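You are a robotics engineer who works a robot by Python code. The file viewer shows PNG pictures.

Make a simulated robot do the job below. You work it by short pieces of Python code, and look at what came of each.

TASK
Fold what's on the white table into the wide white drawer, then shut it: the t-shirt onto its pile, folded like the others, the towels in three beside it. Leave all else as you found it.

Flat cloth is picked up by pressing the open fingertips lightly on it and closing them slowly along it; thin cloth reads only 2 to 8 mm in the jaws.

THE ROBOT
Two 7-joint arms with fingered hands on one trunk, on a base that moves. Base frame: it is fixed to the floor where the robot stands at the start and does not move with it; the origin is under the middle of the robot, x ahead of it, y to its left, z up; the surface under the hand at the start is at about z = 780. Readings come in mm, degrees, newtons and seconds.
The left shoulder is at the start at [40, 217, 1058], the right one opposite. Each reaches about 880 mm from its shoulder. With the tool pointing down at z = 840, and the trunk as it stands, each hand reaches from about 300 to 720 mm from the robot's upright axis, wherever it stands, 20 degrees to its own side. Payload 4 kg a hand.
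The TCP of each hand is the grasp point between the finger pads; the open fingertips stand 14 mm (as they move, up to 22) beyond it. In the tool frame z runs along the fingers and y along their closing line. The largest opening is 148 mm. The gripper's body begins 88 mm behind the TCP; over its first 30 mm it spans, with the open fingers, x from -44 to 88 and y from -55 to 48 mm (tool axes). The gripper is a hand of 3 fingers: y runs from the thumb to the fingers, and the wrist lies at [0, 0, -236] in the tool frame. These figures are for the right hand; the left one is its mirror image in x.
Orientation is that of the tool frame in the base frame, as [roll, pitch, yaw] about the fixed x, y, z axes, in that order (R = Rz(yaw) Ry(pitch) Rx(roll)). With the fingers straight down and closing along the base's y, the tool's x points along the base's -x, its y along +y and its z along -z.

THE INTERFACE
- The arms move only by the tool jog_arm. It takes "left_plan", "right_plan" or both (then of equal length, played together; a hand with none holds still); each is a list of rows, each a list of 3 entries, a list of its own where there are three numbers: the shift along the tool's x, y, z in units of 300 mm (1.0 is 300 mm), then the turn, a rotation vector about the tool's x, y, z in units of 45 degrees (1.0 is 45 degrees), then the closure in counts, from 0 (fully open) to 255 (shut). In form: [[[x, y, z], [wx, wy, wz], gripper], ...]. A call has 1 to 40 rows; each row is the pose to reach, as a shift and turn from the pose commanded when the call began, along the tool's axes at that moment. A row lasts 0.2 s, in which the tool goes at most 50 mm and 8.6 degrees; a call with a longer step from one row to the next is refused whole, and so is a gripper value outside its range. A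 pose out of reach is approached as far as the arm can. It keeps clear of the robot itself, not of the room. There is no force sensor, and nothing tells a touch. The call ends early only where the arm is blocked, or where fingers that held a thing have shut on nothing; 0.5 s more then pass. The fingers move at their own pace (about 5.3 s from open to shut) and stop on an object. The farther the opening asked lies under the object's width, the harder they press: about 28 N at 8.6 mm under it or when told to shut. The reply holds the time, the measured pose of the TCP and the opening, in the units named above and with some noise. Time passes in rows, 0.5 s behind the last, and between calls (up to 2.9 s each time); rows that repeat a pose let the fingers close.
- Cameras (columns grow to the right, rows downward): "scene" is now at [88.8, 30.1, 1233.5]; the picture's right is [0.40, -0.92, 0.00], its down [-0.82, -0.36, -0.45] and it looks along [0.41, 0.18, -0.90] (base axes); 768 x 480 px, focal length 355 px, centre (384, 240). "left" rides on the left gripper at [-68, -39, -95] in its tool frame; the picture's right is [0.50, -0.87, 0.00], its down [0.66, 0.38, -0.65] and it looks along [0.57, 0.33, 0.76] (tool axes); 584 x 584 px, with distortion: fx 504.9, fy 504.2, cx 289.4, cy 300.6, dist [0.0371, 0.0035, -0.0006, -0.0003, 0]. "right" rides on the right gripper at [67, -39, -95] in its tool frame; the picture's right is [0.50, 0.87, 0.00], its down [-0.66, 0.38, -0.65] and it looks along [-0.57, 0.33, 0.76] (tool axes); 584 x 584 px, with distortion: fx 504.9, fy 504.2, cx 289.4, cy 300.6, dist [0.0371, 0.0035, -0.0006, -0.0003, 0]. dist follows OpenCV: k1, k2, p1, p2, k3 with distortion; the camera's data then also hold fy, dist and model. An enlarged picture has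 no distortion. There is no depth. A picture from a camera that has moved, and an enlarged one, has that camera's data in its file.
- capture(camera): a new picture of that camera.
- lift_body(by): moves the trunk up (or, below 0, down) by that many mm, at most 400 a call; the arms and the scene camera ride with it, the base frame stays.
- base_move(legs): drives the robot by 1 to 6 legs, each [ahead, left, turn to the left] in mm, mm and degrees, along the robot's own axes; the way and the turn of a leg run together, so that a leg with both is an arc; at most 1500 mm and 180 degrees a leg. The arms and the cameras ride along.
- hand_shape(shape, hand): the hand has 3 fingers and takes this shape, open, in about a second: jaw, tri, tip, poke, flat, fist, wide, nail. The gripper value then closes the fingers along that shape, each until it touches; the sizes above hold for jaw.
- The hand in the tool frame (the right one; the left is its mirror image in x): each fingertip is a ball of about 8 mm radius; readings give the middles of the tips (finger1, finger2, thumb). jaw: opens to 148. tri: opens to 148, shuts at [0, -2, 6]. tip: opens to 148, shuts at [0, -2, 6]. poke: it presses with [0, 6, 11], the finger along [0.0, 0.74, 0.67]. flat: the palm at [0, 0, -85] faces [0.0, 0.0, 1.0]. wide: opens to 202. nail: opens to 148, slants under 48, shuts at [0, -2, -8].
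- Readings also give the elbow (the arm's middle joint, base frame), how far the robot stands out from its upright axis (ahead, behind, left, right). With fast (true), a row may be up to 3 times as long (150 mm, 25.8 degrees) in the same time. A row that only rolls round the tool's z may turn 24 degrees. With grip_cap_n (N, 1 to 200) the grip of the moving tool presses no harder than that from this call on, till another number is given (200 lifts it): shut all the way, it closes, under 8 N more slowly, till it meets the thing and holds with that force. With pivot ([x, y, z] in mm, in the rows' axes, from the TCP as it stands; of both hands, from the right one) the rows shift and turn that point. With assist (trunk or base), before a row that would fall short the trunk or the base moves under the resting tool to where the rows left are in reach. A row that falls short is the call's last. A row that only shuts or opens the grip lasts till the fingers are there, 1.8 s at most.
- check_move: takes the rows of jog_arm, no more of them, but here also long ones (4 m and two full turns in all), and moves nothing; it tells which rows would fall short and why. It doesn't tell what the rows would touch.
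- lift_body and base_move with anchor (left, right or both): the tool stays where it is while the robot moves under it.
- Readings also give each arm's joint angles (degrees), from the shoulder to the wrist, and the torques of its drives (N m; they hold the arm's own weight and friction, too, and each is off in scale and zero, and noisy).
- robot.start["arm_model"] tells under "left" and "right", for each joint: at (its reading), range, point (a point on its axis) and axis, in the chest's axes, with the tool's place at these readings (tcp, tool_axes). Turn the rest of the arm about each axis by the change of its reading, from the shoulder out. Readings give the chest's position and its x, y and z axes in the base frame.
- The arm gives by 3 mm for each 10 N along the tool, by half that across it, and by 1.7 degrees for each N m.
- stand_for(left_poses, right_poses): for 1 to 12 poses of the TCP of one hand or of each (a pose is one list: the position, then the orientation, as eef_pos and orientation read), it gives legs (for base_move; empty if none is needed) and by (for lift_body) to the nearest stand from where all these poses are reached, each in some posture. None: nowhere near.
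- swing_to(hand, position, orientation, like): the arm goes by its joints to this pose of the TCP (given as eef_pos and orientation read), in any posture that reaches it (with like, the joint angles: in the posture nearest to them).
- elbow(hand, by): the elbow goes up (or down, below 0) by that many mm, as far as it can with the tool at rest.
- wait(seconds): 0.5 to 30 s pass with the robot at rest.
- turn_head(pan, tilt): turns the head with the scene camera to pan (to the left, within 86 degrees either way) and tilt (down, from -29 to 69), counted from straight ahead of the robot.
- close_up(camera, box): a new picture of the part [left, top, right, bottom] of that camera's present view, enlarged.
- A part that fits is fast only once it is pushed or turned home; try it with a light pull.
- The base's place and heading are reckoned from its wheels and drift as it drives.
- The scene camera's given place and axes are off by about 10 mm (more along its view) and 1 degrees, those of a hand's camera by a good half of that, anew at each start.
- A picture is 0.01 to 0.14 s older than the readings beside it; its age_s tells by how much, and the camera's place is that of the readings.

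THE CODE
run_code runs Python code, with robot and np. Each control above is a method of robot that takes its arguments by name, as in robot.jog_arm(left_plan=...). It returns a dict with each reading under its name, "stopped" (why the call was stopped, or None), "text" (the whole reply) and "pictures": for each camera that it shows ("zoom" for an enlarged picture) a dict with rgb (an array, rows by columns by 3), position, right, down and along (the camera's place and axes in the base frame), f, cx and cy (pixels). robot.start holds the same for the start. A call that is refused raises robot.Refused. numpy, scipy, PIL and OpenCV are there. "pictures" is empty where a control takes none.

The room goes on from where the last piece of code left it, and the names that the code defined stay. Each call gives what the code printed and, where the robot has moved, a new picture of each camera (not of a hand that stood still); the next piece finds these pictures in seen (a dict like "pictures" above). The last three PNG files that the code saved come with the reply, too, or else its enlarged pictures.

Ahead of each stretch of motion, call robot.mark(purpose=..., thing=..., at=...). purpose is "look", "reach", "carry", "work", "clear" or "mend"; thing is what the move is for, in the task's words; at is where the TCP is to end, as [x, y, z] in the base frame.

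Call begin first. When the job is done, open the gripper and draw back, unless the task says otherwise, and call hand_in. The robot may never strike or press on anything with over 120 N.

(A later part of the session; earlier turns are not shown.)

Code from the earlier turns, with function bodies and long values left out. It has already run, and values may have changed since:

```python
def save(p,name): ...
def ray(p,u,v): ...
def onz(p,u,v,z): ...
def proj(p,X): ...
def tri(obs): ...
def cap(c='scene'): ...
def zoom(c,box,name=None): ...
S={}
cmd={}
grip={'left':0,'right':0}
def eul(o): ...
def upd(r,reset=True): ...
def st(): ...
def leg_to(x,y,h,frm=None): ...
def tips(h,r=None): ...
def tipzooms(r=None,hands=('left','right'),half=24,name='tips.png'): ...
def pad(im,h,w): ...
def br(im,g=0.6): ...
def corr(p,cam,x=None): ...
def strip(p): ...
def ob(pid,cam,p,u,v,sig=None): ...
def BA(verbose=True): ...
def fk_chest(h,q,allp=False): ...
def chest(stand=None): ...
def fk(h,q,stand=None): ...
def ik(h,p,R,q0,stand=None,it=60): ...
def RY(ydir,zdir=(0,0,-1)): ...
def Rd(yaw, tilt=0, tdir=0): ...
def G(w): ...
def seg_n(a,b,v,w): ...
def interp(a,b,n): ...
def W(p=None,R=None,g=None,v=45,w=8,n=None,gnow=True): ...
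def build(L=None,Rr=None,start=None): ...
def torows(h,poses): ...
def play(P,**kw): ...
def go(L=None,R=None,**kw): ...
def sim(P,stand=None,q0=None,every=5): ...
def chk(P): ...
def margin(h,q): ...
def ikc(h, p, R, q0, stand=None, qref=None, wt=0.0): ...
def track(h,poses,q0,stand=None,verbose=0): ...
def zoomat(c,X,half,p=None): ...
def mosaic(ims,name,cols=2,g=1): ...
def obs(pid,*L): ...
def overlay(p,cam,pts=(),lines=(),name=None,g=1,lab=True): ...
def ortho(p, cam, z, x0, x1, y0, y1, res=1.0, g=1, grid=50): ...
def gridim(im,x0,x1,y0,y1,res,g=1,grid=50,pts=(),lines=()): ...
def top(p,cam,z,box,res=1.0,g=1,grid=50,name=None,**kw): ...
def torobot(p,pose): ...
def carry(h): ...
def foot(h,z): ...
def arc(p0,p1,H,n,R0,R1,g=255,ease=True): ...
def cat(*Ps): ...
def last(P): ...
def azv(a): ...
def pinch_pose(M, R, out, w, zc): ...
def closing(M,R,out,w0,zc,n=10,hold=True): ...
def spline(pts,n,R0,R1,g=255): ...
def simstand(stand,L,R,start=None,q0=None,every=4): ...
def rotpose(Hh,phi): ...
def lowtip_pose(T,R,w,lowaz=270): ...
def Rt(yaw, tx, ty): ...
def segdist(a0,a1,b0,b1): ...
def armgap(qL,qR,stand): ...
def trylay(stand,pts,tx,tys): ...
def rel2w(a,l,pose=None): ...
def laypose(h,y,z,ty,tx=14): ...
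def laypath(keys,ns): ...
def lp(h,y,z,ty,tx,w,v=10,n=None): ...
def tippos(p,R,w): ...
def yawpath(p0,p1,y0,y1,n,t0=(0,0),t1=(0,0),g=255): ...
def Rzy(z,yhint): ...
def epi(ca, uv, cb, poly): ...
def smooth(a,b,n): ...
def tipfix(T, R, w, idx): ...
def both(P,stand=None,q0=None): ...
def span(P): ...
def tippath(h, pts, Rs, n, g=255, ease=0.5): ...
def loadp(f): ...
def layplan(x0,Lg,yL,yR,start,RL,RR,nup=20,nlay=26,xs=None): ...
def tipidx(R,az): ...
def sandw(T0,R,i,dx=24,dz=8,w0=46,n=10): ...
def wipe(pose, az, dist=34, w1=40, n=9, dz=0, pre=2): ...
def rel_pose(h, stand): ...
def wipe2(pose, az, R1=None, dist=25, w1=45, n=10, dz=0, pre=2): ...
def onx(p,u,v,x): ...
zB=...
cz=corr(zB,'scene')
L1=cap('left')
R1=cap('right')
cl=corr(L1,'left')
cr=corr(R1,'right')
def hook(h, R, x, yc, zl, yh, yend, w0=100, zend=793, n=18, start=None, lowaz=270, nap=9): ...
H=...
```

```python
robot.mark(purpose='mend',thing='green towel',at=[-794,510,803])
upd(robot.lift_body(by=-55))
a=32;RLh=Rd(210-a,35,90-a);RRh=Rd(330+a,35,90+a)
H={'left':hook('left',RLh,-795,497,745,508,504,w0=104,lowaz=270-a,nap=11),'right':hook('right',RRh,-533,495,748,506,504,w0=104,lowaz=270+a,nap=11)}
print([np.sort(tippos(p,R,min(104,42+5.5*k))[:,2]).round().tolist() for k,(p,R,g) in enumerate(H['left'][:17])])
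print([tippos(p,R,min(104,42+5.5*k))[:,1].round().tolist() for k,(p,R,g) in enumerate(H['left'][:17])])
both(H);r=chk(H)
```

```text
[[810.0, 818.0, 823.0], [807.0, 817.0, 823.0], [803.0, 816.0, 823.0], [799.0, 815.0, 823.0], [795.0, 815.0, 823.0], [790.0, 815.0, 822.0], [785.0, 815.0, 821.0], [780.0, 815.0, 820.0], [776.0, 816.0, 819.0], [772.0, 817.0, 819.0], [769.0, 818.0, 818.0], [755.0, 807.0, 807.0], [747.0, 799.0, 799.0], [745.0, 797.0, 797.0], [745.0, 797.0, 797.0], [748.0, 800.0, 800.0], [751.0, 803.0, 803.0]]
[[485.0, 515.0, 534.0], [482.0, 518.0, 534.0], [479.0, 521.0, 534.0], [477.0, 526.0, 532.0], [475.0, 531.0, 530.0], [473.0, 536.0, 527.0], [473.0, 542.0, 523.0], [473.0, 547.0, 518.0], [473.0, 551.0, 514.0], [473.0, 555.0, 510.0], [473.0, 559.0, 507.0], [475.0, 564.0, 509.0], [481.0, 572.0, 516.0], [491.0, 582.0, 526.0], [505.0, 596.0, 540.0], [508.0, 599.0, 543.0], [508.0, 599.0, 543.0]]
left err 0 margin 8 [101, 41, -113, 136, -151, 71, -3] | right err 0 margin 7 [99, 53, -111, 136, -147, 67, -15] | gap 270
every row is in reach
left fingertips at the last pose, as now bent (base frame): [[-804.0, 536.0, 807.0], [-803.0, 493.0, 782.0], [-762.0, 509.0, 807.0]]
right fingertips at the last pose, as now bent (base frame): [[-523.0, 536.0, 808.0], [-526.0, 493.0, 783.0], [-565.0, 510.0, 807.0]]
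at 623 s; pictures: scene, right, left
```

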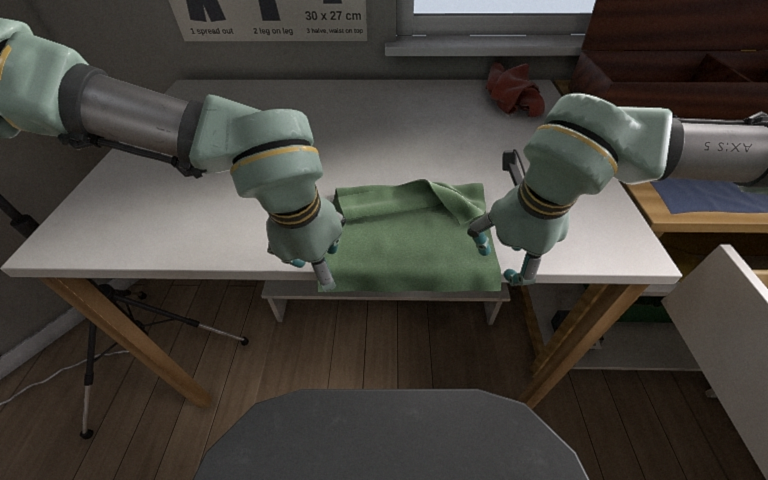

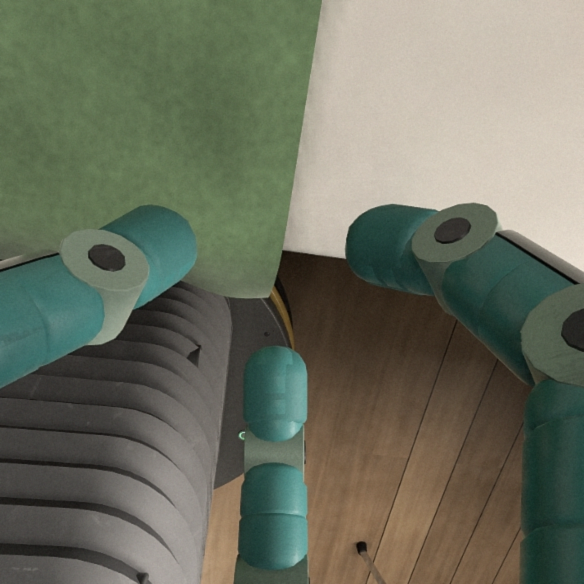

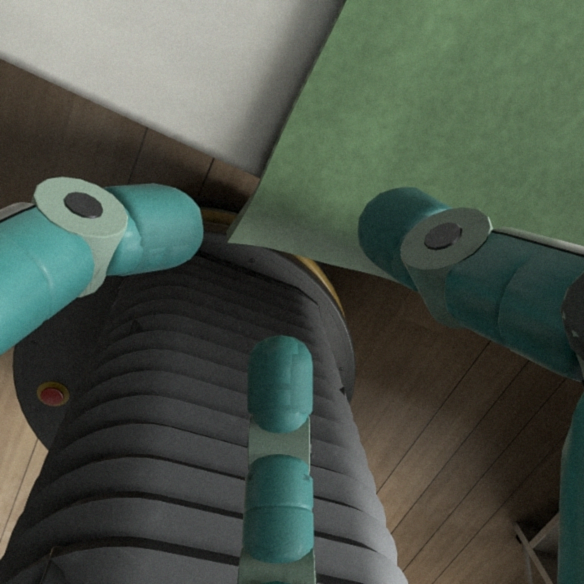

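```python
play({h:v[:16] for h,v in H.items()},grip_cap_n=22)
La=cap('left');Ra=cap('right')
mosaic([La,Ra],'m.png',g=0.8)
```

```text
left: at [-770.4  546.5  787.1] err [ 0.2 -0.6 -0.5] 0.3deg width 101.4 q [107.0, 32.0, -125.0, 127.0, -150.0, 58.0, 8.0]
right: at [-556.8  544.7  789.9] err [ 0.6 -0.4 -0.7] 0.2deg width 101.8 q [84.0, 50.0, -94.0, 129.0, -148.0, 75.0, -26.0]
cell 584 584
at 627 s; pictures: scene, right, left, m.png
```

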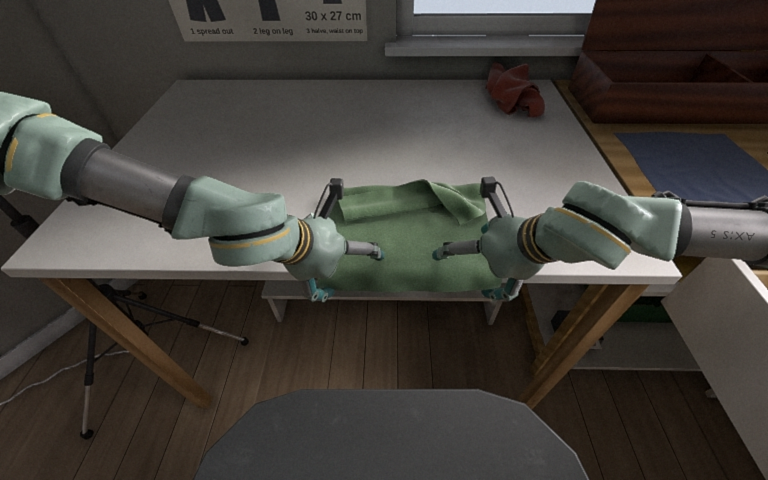

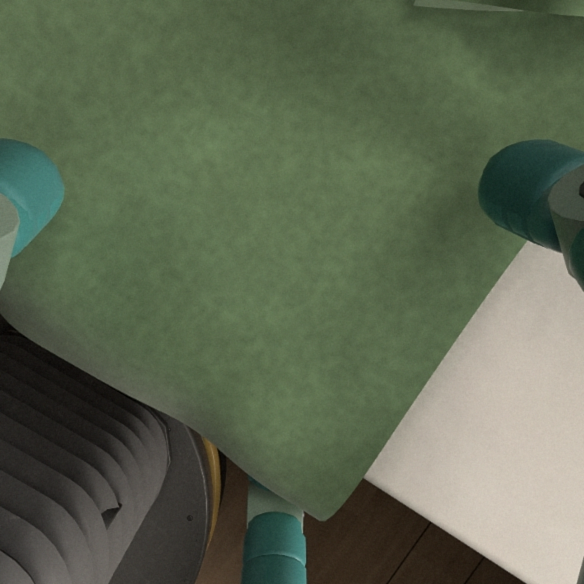

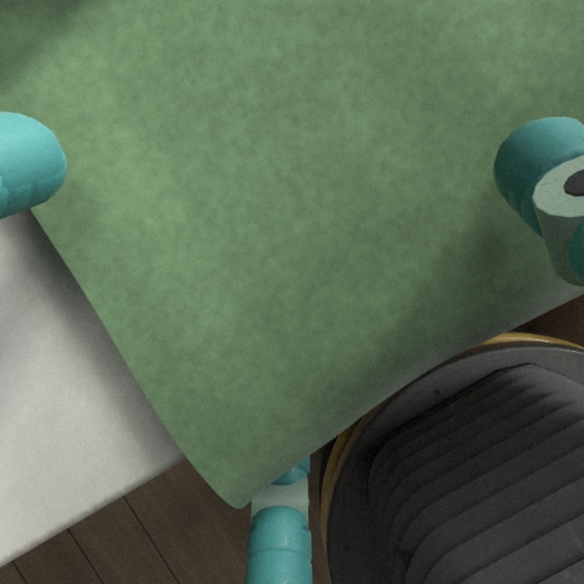

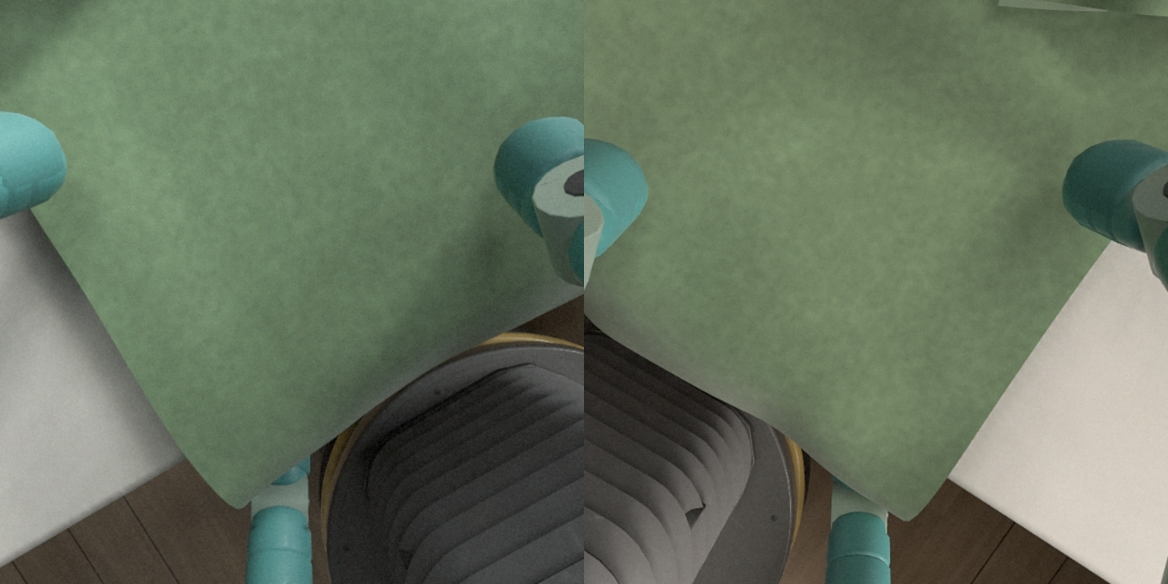

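```python
play({h:v[16:] for h,v in H.items()})
```

```text
left: at [-791.9  509.4  804.4] err [-0.3 -0.  -0.4] 0.3deg width 0.0 q [110.0, 37.0, -125.0, 136.0, -152.0, 63.0, 8.0]
right: at [-536.1  509.7  804.5] err [ 0.3  0.3 -0.3] 0.2deg width 0.0 q [85.0, 56.0, -93.0, 137.0, -148.0, 77.0, -25.0]
at 632 s; pictures: scene, right, left
```

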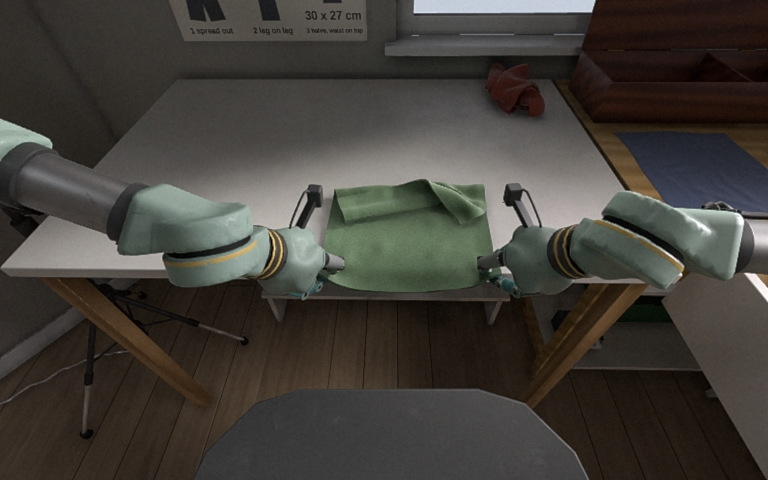

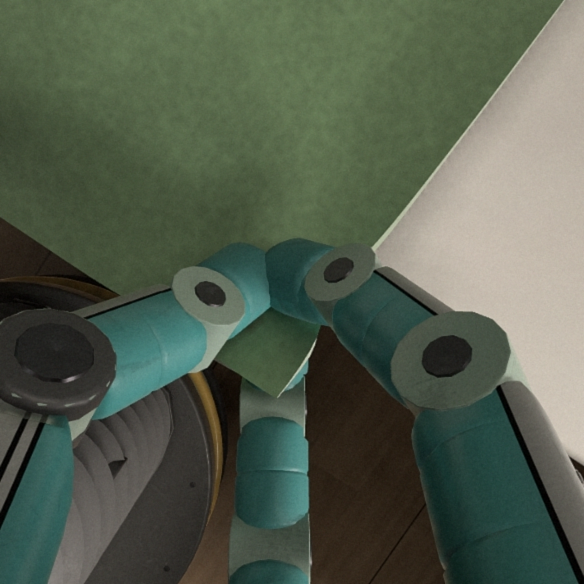

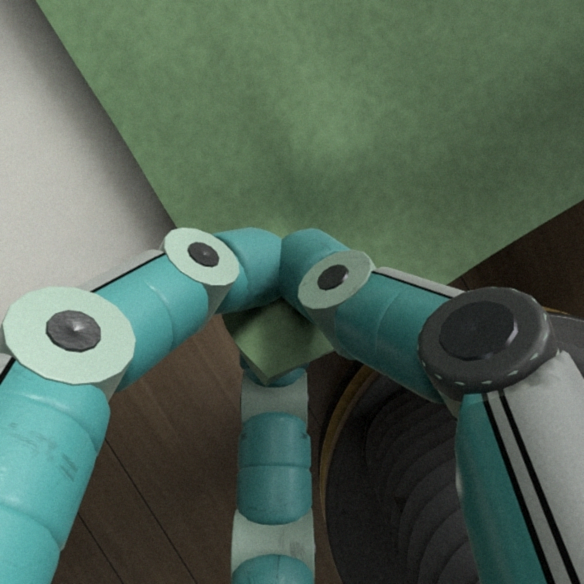

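```python
upd(dict(S))
xL,xR=-794,-535
RLu=Rt(205,22,10);RRu=Rt(335,-22,10)
up={'left':tippath('left',[(-792,535,900),(xL,560,1060),(xL,540,1188),(xL,492,1180)],[(0.6,RLu),(1,RLu)],20),'right':tippath('right',[(-536,535,900),(xR,560,1060),(xR,540,1188),(xR,492,1180)],[(0.6,RRu),(1,RRu)],20)}
dn=build([W(up['left'][-1][0]+[0,-2,-72],v=14)],[W(up['right'][-1][0]+[0,-2,-72],v=14)],start=last(up))
P=cat(up,dn);print(span(P));both(P);r=chk(P)
if 'every row' in r['text']:
    robot.mark(purpose='work',thing='green towel',at=[xL,490,1112]);play(P)
    zB=zoom('scene',[300,220,508,350]);L1=cap('left');R1=cap('right');mosaic([zB,L1,R1],'m.png',g=0.6)
```

```text
[253, 253, 254, 255, 256, 256, 257, 258, 258, 259, 259, 259, 259, 259, 259, 259, 259, 259, 259, 259, 259, 259, 259, 259, 259, 259]
left err 0 margin 9 [130, 39, -91, 101, -85, 99, -28] | right err 0 margin 9 [126, 46, -85, 101, -92, 109, -37] | gap 314
every row is in reach
left fingertips at the last pose, as now bent (base frame): [[-798.0, 494.0, 1106.0], [-796.0, 479.0, 1104.0], [-789.0, 493.0, 1109.0]]
right fingertips at the last pose, as now bent (base frame): [[-532.0, 496.0, 1106.0], [-536.0, 481.0, 1104.0], [-541.0, 493.0, 1110.0]]
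left: at [-796.5  490.1 1112.9] err [-0.3  1.1 -0.6] 0.4deg width 0.0 q [141.0, 37.0, -107.0, 101.0, -72.0, 88.0, -30.0]
right: at [-533.1  488.9 1113.2] err [-0.3 -0.1 -0.3] 0.4deg width 0.0 q [122.0, 46.0, -79.0, 101.0, -96.0, 114.0, -37.0]
cell 768 584
at 638 s; pictures: scene, right, left, m.png
```

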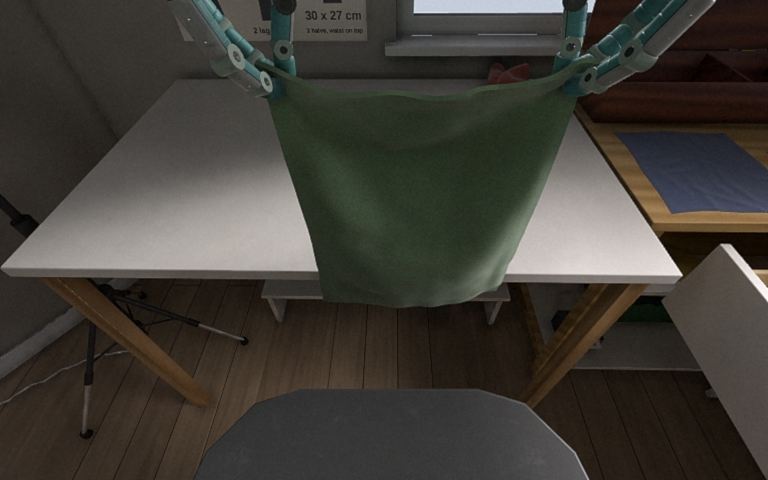

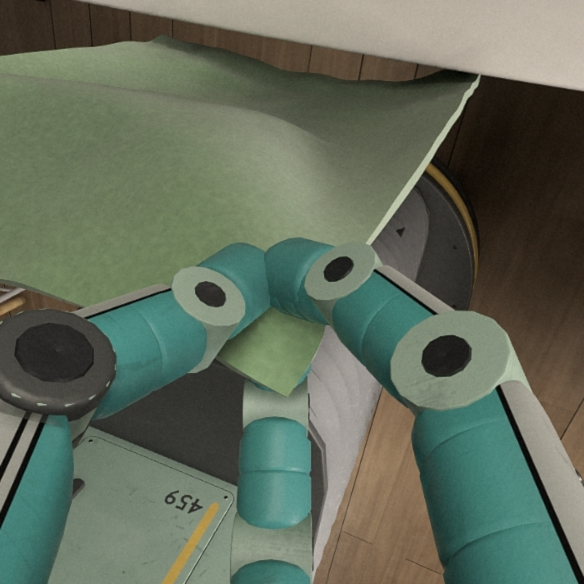

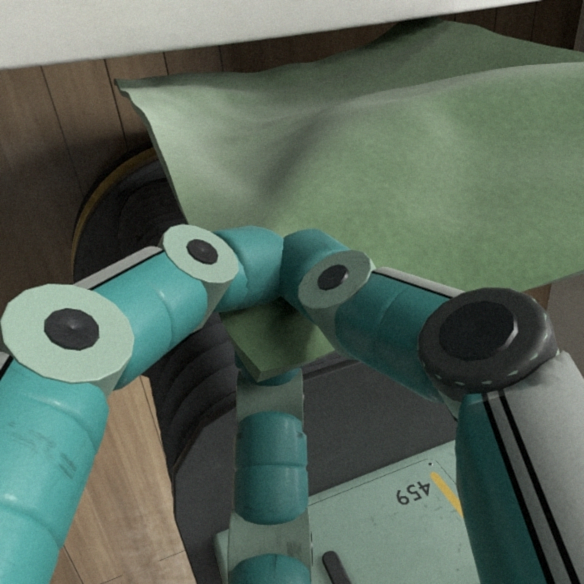

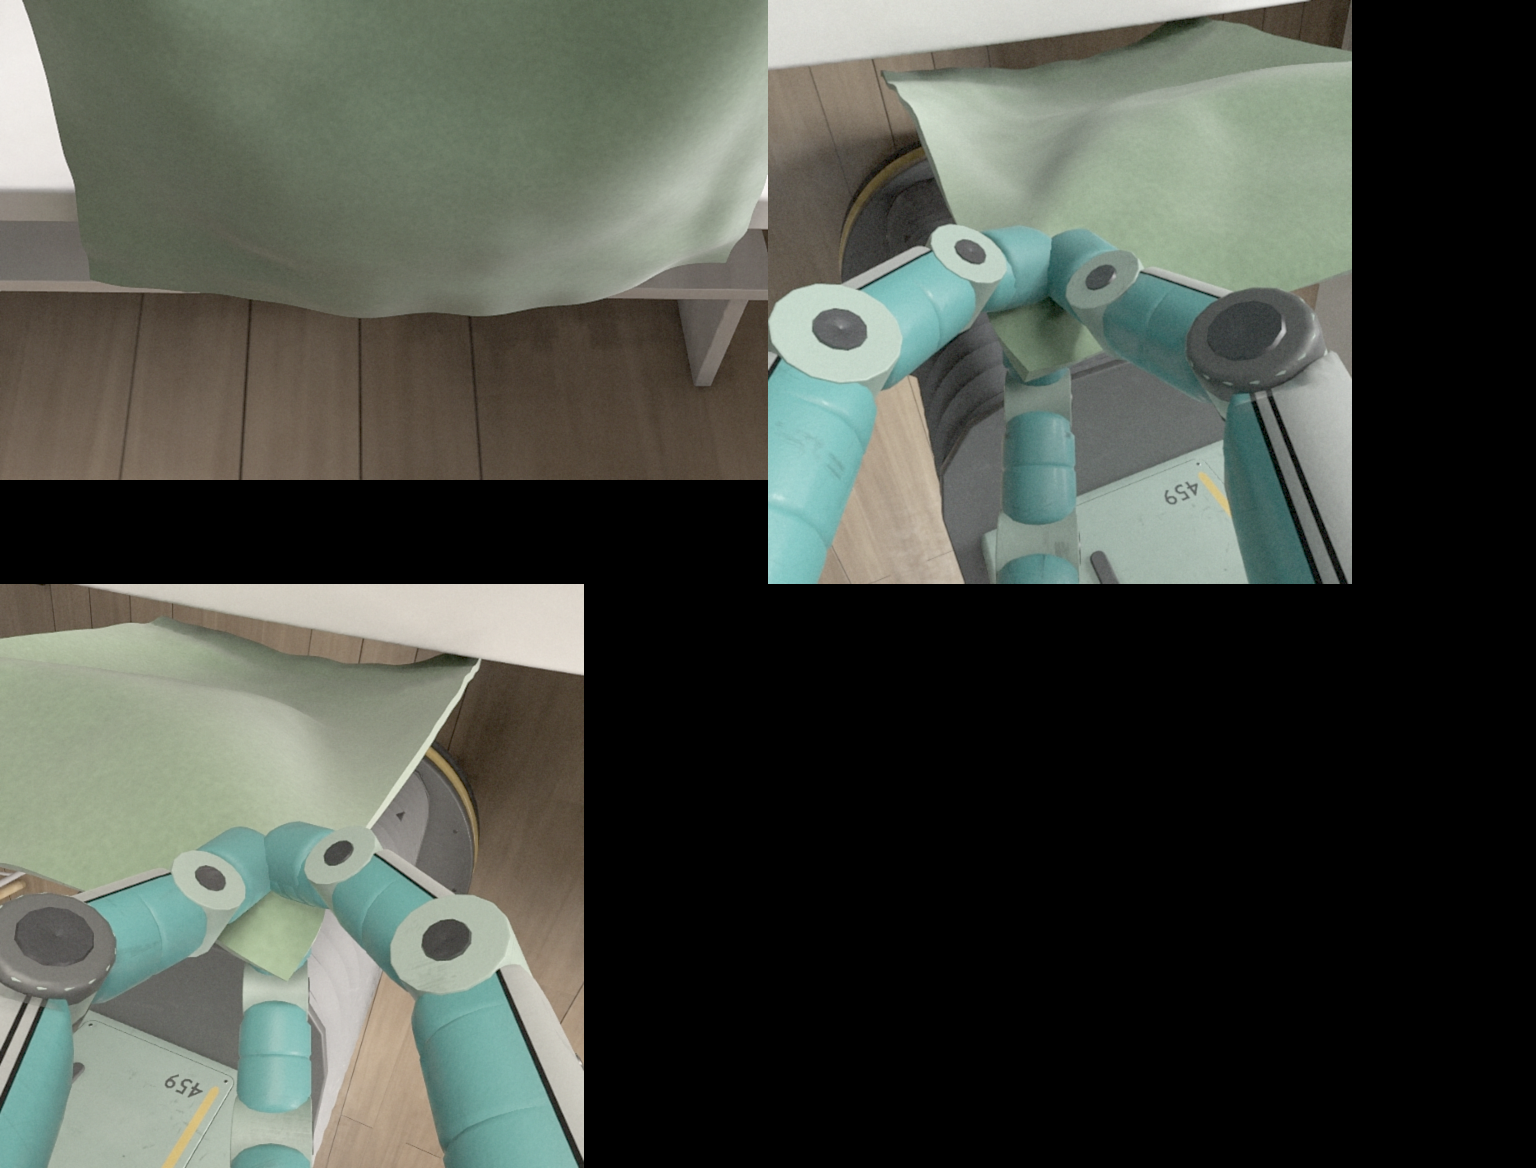

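```python
cz=corr(zB,'scene');BL=tri([(cz,90,280),(corr(L1,'left'),116,73)]);BR=tri([(cz,725,262),(corr(R1,'right'),479,75)]);print(BL,BR,tips('left').mean(0),tips('right').mean(0))
Lg=1107-(BL[0][2]+BR[0][2])/2;print(Lg)
upd(dict(S));xL,xR=-798,-531;ye=523;Le=Lg-33
prof=[(20,Le-12),(85,Le-58),(155,Le-118),(220,Le-178),(280,Le-232)];print(prof)
lay={'left':tippath('left',[(xL,ye+a+1,780+b) for a,b in prof],[(1,Rt(200,16,24))],24),'right':tippath('right',[(xR,ye+a-1,780+b) for a,b in prof],[(1,Rt(340,-16,24))],24)}
print(span(lay));both(lay);r=chk(lay)
if 'every row' in r['text'] and 350<Lg<400:
    robot.mark(purpose='work',thing='green towel',at=[xL,800,895]);play(lay);zB=zoom('scene',[280,150,536,310]);save(zB,'a.png')
```

```text
(array([-805.3,  511.2,  726.4]), [2.5, 2.5]) (array([-514.3,  515. ,  734.7]), [1.4, 1.4]) [-794.4  489.6 1106.3] [-536.1  488.7 1106.2]
376.463403513972
[(20, np.float64(331.463403513972)), (85, np.float64(285.463403513972)), (155, np.float64(225.46340351397203)), (220, np.float64(165.46340351397203)), (280, np.float64(111.46340351397203))]
[261, 263, 265, 266, 268, 268, 268, 268, 267, 267, 267, 267, 267, 267, 267, 267, 267, 267, 267, 267, 267, 267, 267, 267]
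left err 0 margin 32 [102, 13, -108, 43, -87, 70, -62] | right err 0 margin 43 [95, 21, -87, 45, -109, 81, -69] | gap 321
every row is in reach
left fingertips at the last pose, as now bent (base frame): [[-801.0, 809.0, 894.0], [-801.0, 795.0, 886.0], [-791.0, 807.0, 895.0]]
right fingertips at the last pose, as now bent (base frame): [[-529.0, 808.0, 892.0], [-531.0, 794.0, 885.0], [-538.0, 805.0, 894.0]]
left: at [-798.2  802.9  898.4] err [1.4 1.3 1.7] 0.6deg width 0.0 q [104.0, 14.0, -112.0, 47.0, -84.0, 67.0, -60.0]
right: at [-530.7  800.7  896.7] err [-1.3  1.1 -0. ] 0.1deg width 0.0 q [96.0, 22.0, -87.0, 48.0, -109.0, 81.0, -67.0]
at 647 s; pictures: scene, right, left, a.png
```

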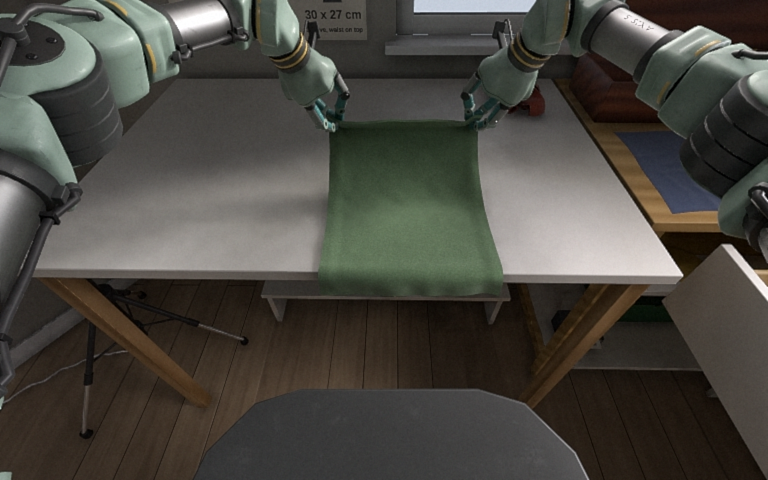

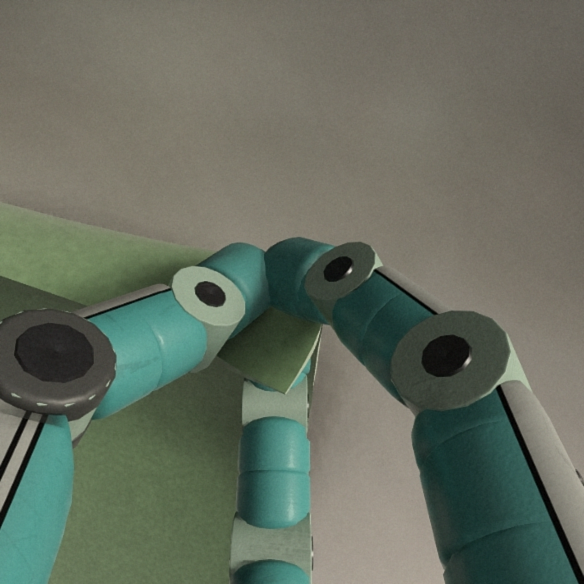

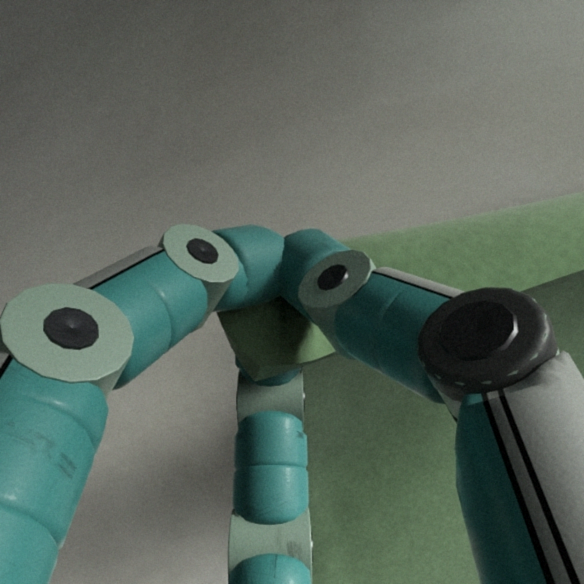

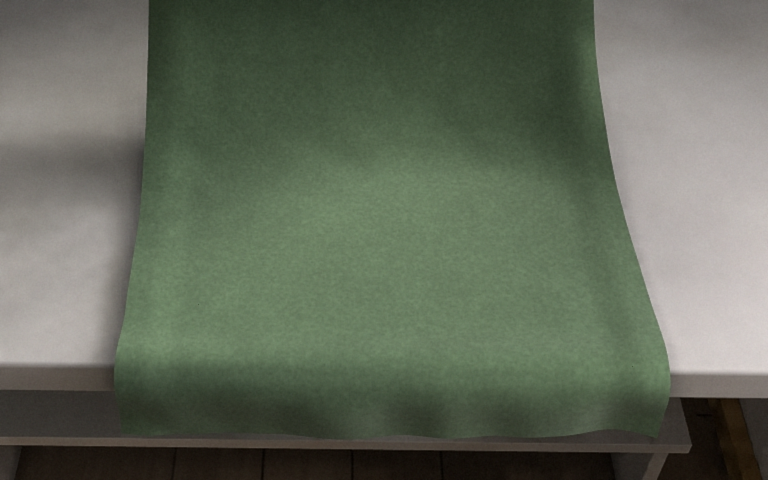

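```python
cz=corr(zB,'scene');eL=onz(cz,116,366,782);eR=onz(cz,668,374,782);print(eL,eR,onz(cz,138,220,782),onz(cz,626,220,782))
for uv in [(121,432),(656,437)]: print([onz(cz,*uv,z).round() for z in(765,755,745,735)])
go([W(cmd['left'][0]+[0,10,-6],v=4)],[W(cmd['right'][0]+[0,10,-6],v=4)])
zB=zoom('scene',[280,150,536,310]);save(zB,'a.png')
```

```text
[-810.4  520.7  782. ] [-514.1  514.7  782. ] [-811.1  631.5  782. ] [-514.3  630.2  782. ]
[array([-806.,  490.,  765.]), array([-808.,  496.,  755.]), array([-811.,  503.,  745.]), array([-813.,  509.,  735.])]
[array([-523.,  486.,  765.]), array([-519.,  493.,  755.]), array([-515.,  499.,  745.]), array([-512.,  506.,  735.])]
left: at [-798.8  813.1  892.6] err [0.8 1.5 1.9] 0.6deg width 0.0 q [102.0, 12.0, -111.0, 41.0, -82.0, 68.0, -64.0]
right: at [-530.8  811.5  890.9] err [-1.4  1.9  0.2] 0.0deg width 0.0 q [95.0, 19.0, -87.0, 42.0, -108.0, 80.0, -71.0]
at 648 s; pictures: scene, right, left, a.png
```

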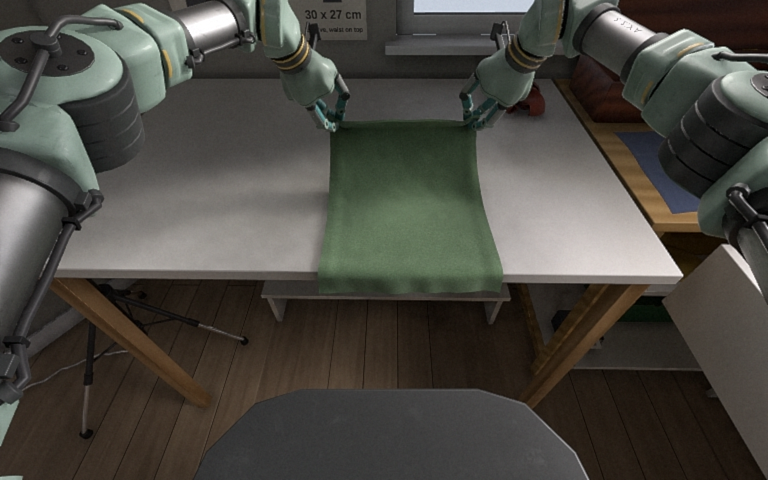

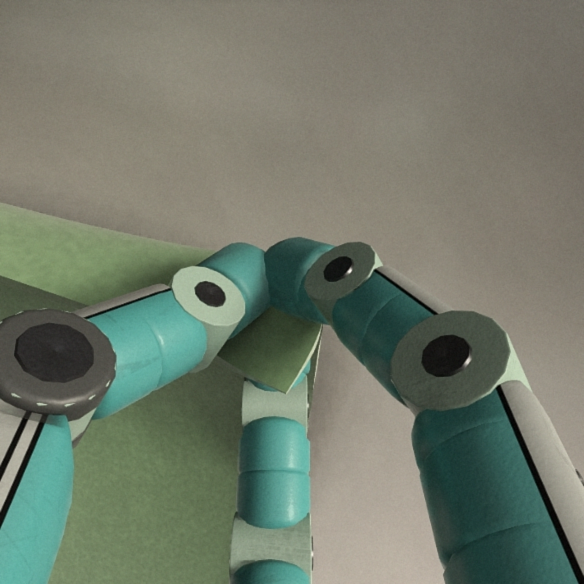

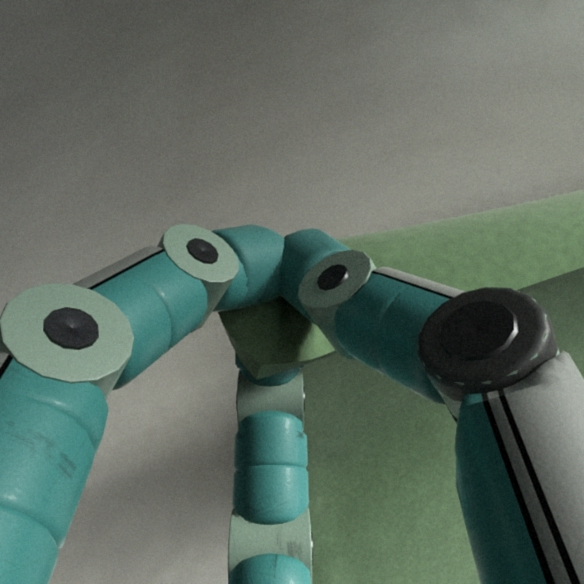

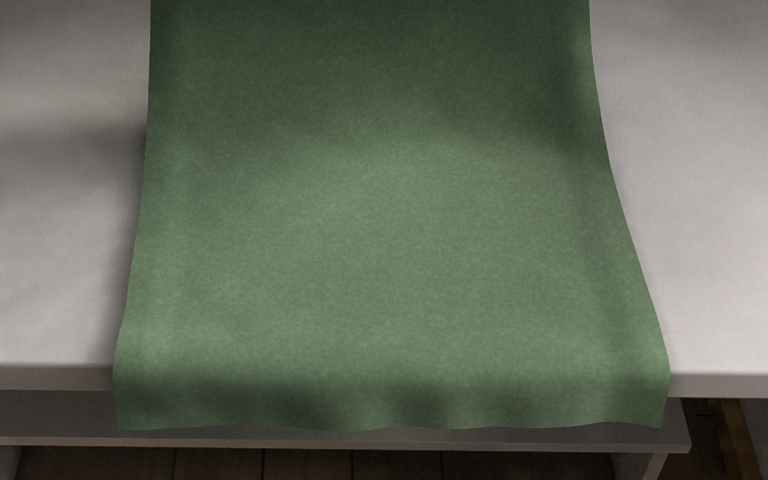

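```python
upd(dict(S))
D0=build([W(cmd['left'][0]+[0,6,-3],n=2)],[W(cmd['right'][0]+[0,6,-3],n=2)])
arcp=[(778,893),(727,888),(684,858),(657,823),(649,803)]
s=last(D0);RLe=Rt(195,16,24);RRe=Rt(345,-16,24)
F={'left':tippath(s['left'],[(-797,y+1,z) for y,z in arcp],[(1,RLe)],16),'right':tippath(s['right'],[(-530,y-1,z) for y,z in arcp],[(1,RRe)],16)}
s=last(F)
a=32;RLh=Rd(210-a,35,90-a);RRh=Rd(330+a,35,90+a)
O=build([W(s['left'][0]+[-2,-5,5],g=G(44),n=7),W(s['left'][0]+[-8,-25,25],v=10),W([-785,530,860],RLh,G(70),v=25)],[W(s['right'][0]+[2,-5,5],g=G(44),n=7),W(s['right'][0]+[8,-25,25],v=10),W([-540,530,860],RRh,G(70),v=25)],start=s)
both(cat(D0,F,O));r=chk(cat(D0,F,O))
if 'every row' in r['text']:
    robot.mark(purpose='work',thing='green towel',at=[-797,649,809]);play(cat(D0,F))
    robot.mark(purpose='clear',thing='green towel',at=[-785,530,860]);play(O,grip_cap_n=200)
    zB=zoom('scene',[280,150,536,310]);save(zB,'a.png');top(zB,'scene',788,(-900,-450,440,820),0.6,name='top.png',g=0.7)
```

```text
left err 0 margin 12 [111, 39, -113, 132, -137, 67, -6] | right err 0 margin 11 [97, 54, -95, 133, -136, 76, -28] | gap 302
every row is in reach
left fingertips at the last pose, as now bent (base frame): [[-786.0, 538.0, 857.0], [-790.0, 526.0, 847.0], [-777.0, 532.0, 856.0]]
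right fingertips at the last pose, as now bent (base frame): [[-539.0, 538.0, 857.0], [-536.0, 526.0, 847.0], [-547.0, 532.0, 856.0]]
left: at [-798.2  645.8  809.6] err [ 0.4 -1.8  1.3] 0.2deg width 0.0 q [110.0, 30.0, -124.0, 102.0, -111.0, 47.0, -10.0]
right: at [-528.5  643.9  808.7] err [-0.1 -1.7  0.4] 0.3deg width 0.0 q [88.0, 45.0, -90.0, 103.0, -126.0, 73.0, -34.0]
left: at [-786.   529.4  860.4] err [-1.  -0.6  0.4] 0.2deg width 69.2 q [121.0, 35.0, -125.0, 132.0, -136.0, 55.0, 4.0]
right: at [-538.3  528.8  860.1] err [ 1.7 -1.2  0.1] 0.2deg width 70.3 q [94.0, 55.0, -91.0, 133.0, -136.0, 79.0, -30.0]
at 657 s; pictures: scene, right, left, a.png, top.png
```

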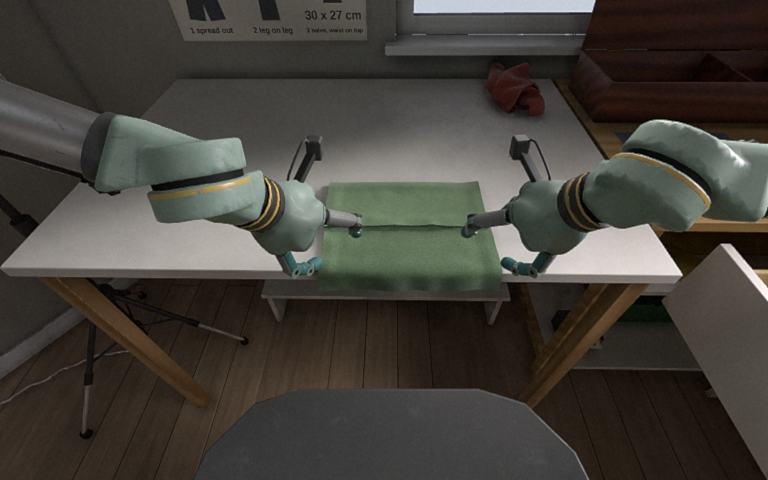

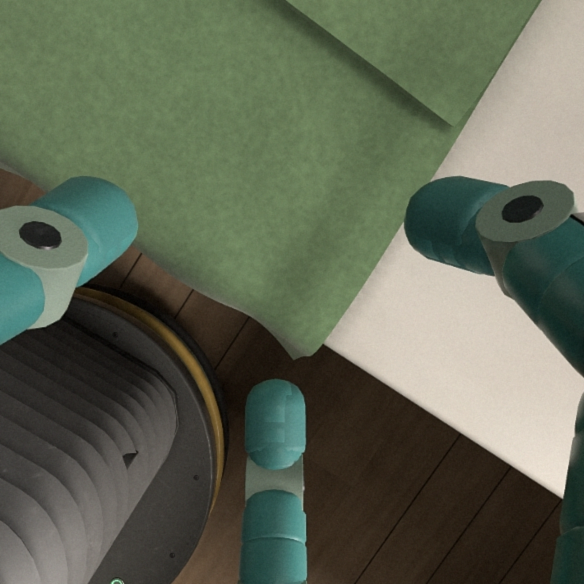

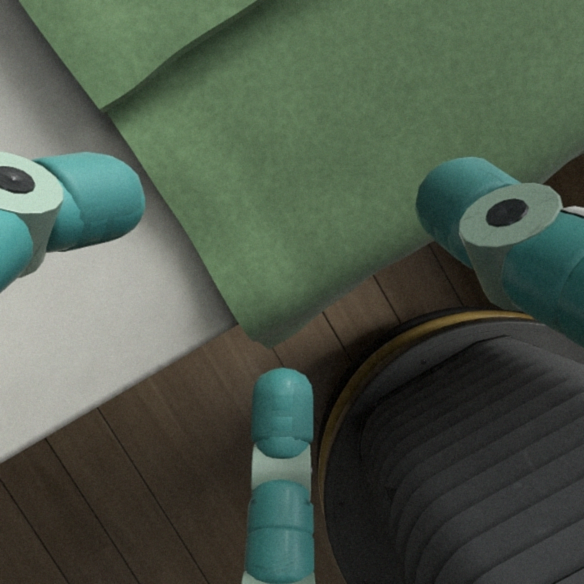

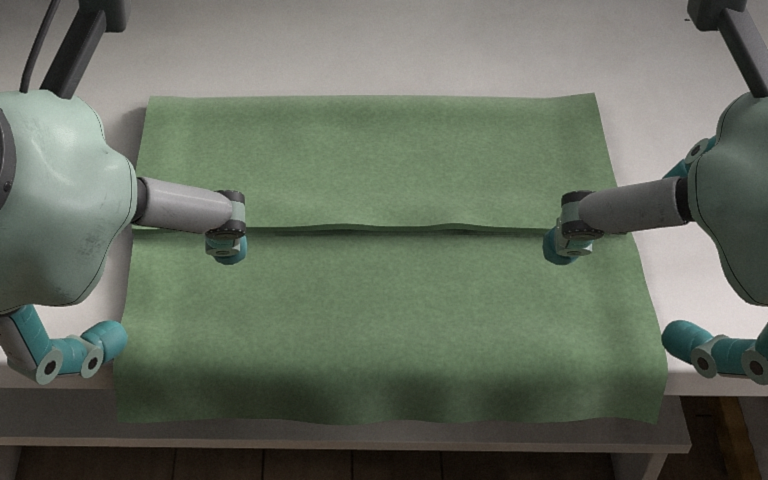

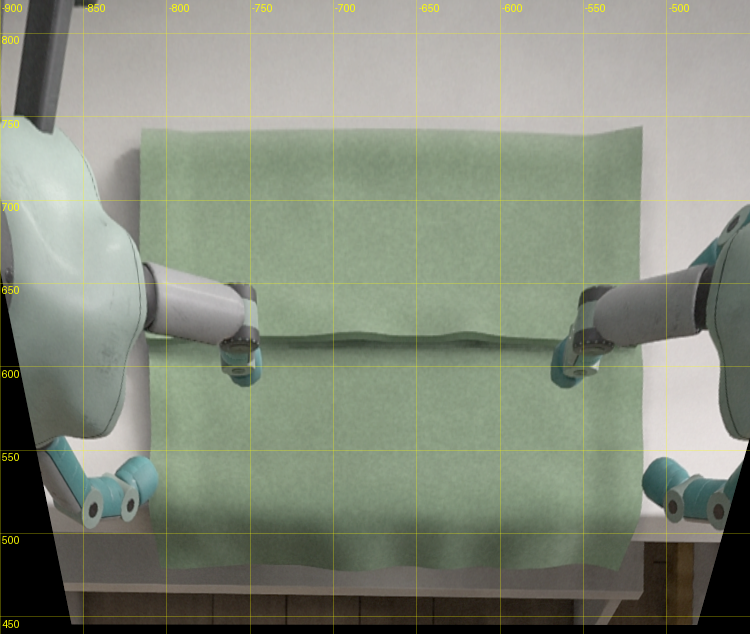

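```python
L1=cap('left');R1=cap('right');cl=corr(L1,'left');cr=corr(R1,'right');cz=corr(zB,'scene')
zl=zoom('left',[200,260,360,420]);zr=zoom('right',[210,270,370,430]);mosaic([zl,zr],'m.png',g=0.6)
print('L',tri([(cz,118,422),(cl,274,347)]),'R',tri([(cz,660,423),(cr,292,358)]))
print('flap corners',onz(cl,102,108,787),onz(cr,452,125,787),'table edge',onz(cl,225,327,780),onz(cr,335,349,780))
```

```text
cell 584 584
L (array([-809.8,  504. ,  751.2]), [2.0, 2.0]) R (array([-515.8,  502.4,  752.4]), [2.0, 2.0])
flap corners [-810.6  620.8  787. ] [-519.   615.4  787. ] table edge [-816.9  526.2  780. ] [-508.2  520.7  780. ]
at 657 s; pictures: m.png
```

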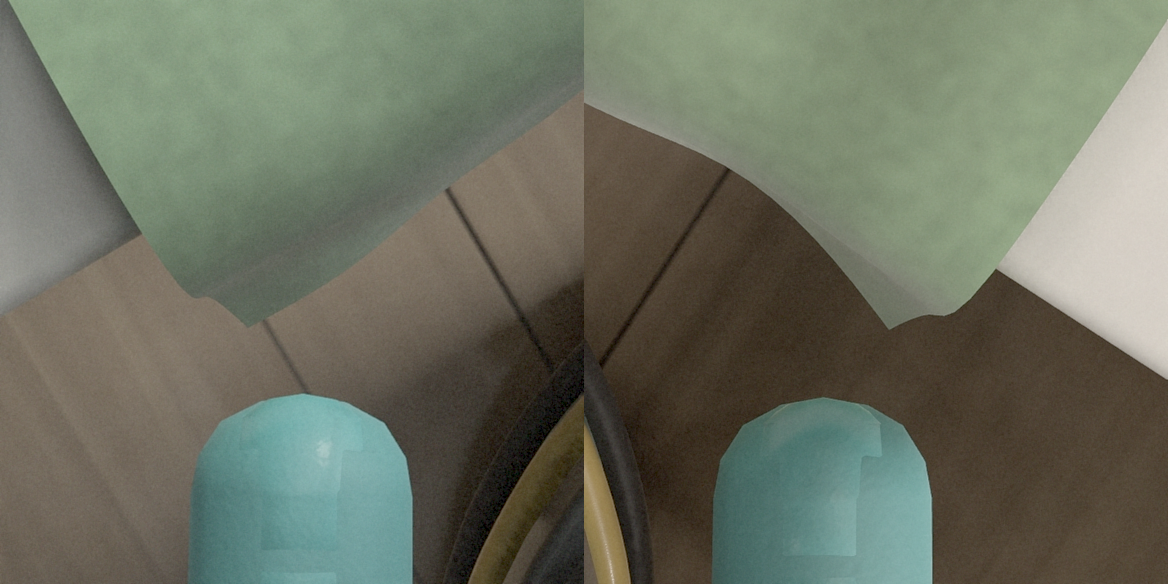

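```python
upd(dict(S))
def hook2(h,R,x,pts,yend,w0,lowaz,zend=793,n=20,nap=8):
    i=tipidx(R,lowaz);g=G(w0)
    a=tipfix([x,*pts[0]],R,w0,i)
    rows=tippath(h,[a+R.apply([0,0,6])],[(1,R)],nap,g)
    rows+=[(tipfix([x,y,z],R,w0,i),R,g) for y,z in pts[1:]]
    y0,z0=pts[-1];cl=[]
    for k in range(1,n+1):
        t=k/n;w=w0*(1-t);u=min(1,t/0.85);z=z0+(zend-z0)*u;y=np.interp(z,[z0,752,768,zend],[y0,y0-4,y0-8,yend])
        cl.append((tipfix([x,y,z],R,min(w0,w+7),i),R,G(w)))
    return rows,cl+[cl[-1]]*3
hl=hook2('left',RLh,-794,[(477,765),(480,750),(488,740),(500,737),(511,737),(516,739)],502,118,270-a)
hr=hook2('right',RRh,-533,[(475,765),(478,751),(486,741),(497,738),(507,738),(512,740)],499,118,270+a)
H1={'left':hl[0],'right':hr[0]};H2={'left':hl[1],'right':hr[1]}
print([np.sort(tippos(p,R,min(118,70+5.5*k))[:,2]).round().tolist() for k,(p,R,g) in enumerate(H1['left'])])
both(cat(H1,H2));r=chk(cat(H1,H2))
if 'every row' in r['text']:
    robot.mark(purpose='reach',thing='green towel',at=[-792,507,804]);play(H1,grip_cap_n=22);mosaic([cap('left'),cap('right')],'m.png',g=0.7)
```

```text
[[826.0, 864.0, 864.0], [819.0, 858.0, 859.0], [810.0, 852.0, 852.0], [800.0, 844.0, 844.0], [790.0, 837.0, 837.0], [781.0, 830.0, 830.0], [774.0, 825.0, 825.0], [768.0, 822.0, 822.0], [751.0, 808.0, 808.0], [740.0, 798.0, 798.0], [737.0, 795.0, 795.0], [737.0, 795.0, 795.0], [739.0, 797.0, 797.0]]
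left err 0 margin 8 [101, 41, -113, 136, -151, 71, -2] | right err 0 margin 7 [99, 54, -111, 137, -147, 68, -14] | gap 263
every row is in reach
left fingertips at the last pose, as now bent (base frame): [[-810.0, 545.0, 812.0], [-807.0, 480.0, 775.0], [-747.0, 505.0, 812.0]]
right fingertips at the last pose, as now bent (base frame): [[-516.0, 542.0, 812.0], [-520.0, 478.0, 775.0], [-579.0, 503.0, 811.0]]
left: at [-766.4  559.5  781.9] err [ 0.1 -0.5 -0.7] 0.5deg width 116.9 q [106.0, 31.0, -124.0, 124.0, -148.0, 57.0, 6.0]
right: at [-560.5  556.3  783.6] err [-0.   0.3 -0. ] 0.5deg width 116.9 q [85.0, 49.0, -96.0, 127.0, -148.0, 73.0, -25.0]
cell 584 584
at 660 s; pictures: scene, right, left, m.png
```

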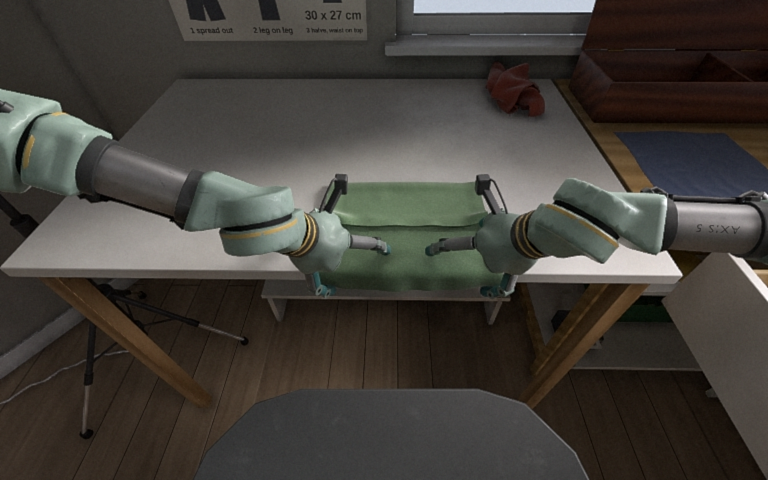

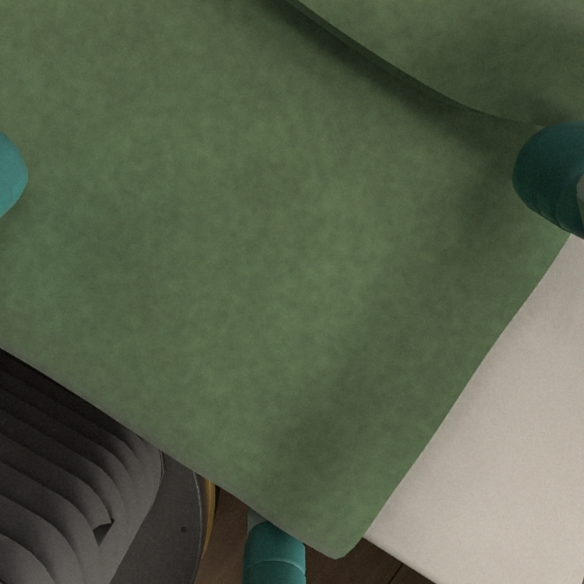

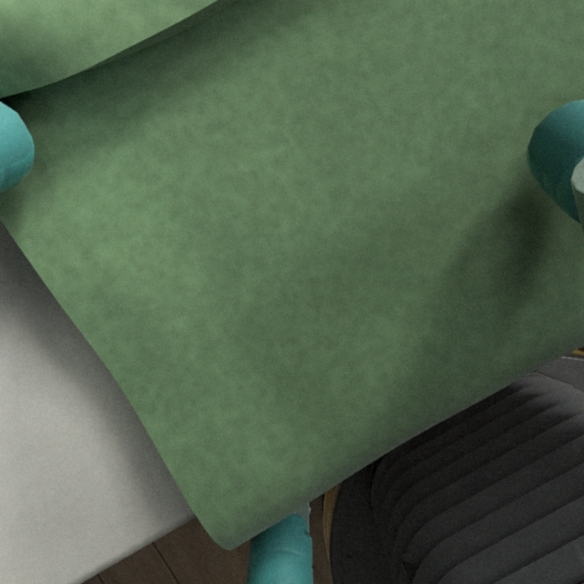

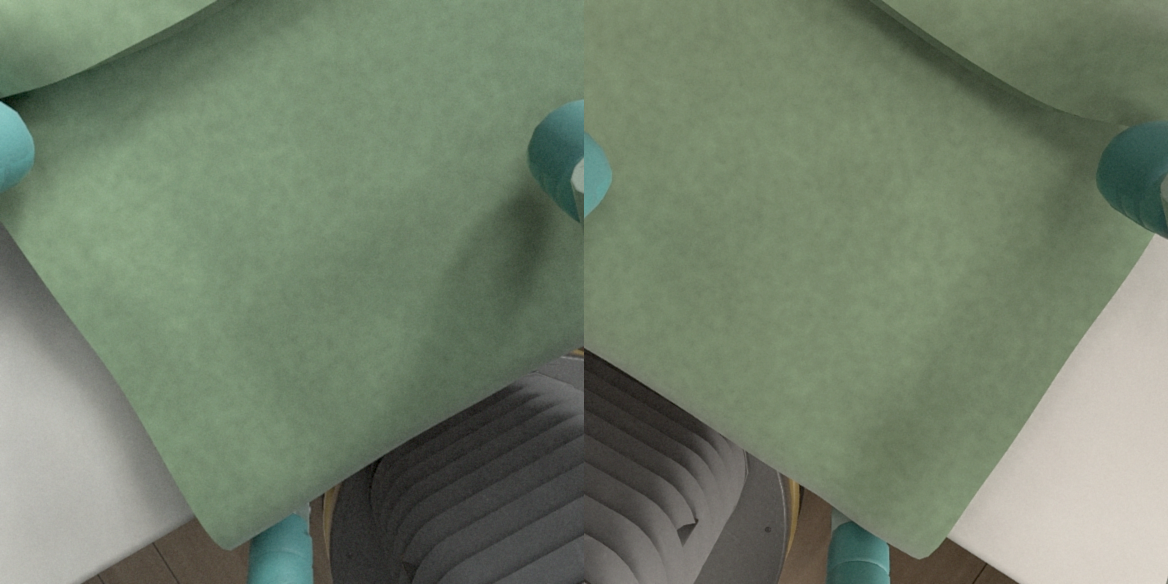

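```python
play(H2)
```

```text
left: at [-789.8  507.1  804.2] err [ 0.8 -0.3 -0.6] 0.5deg width 0.0 q [110.0, 36.0, -125.0, 137.0, -152.0, 63.0, 9.0]
right: at [-536.3  504.7  804.4] err [ 0.1  0.3 -0.4] 0.4deg width 0.0 q [86.0, 56.0, -95.0, 138.0, -149.0, 77.0, -24.0]
at 665 s; pictures: scene, right, left
```

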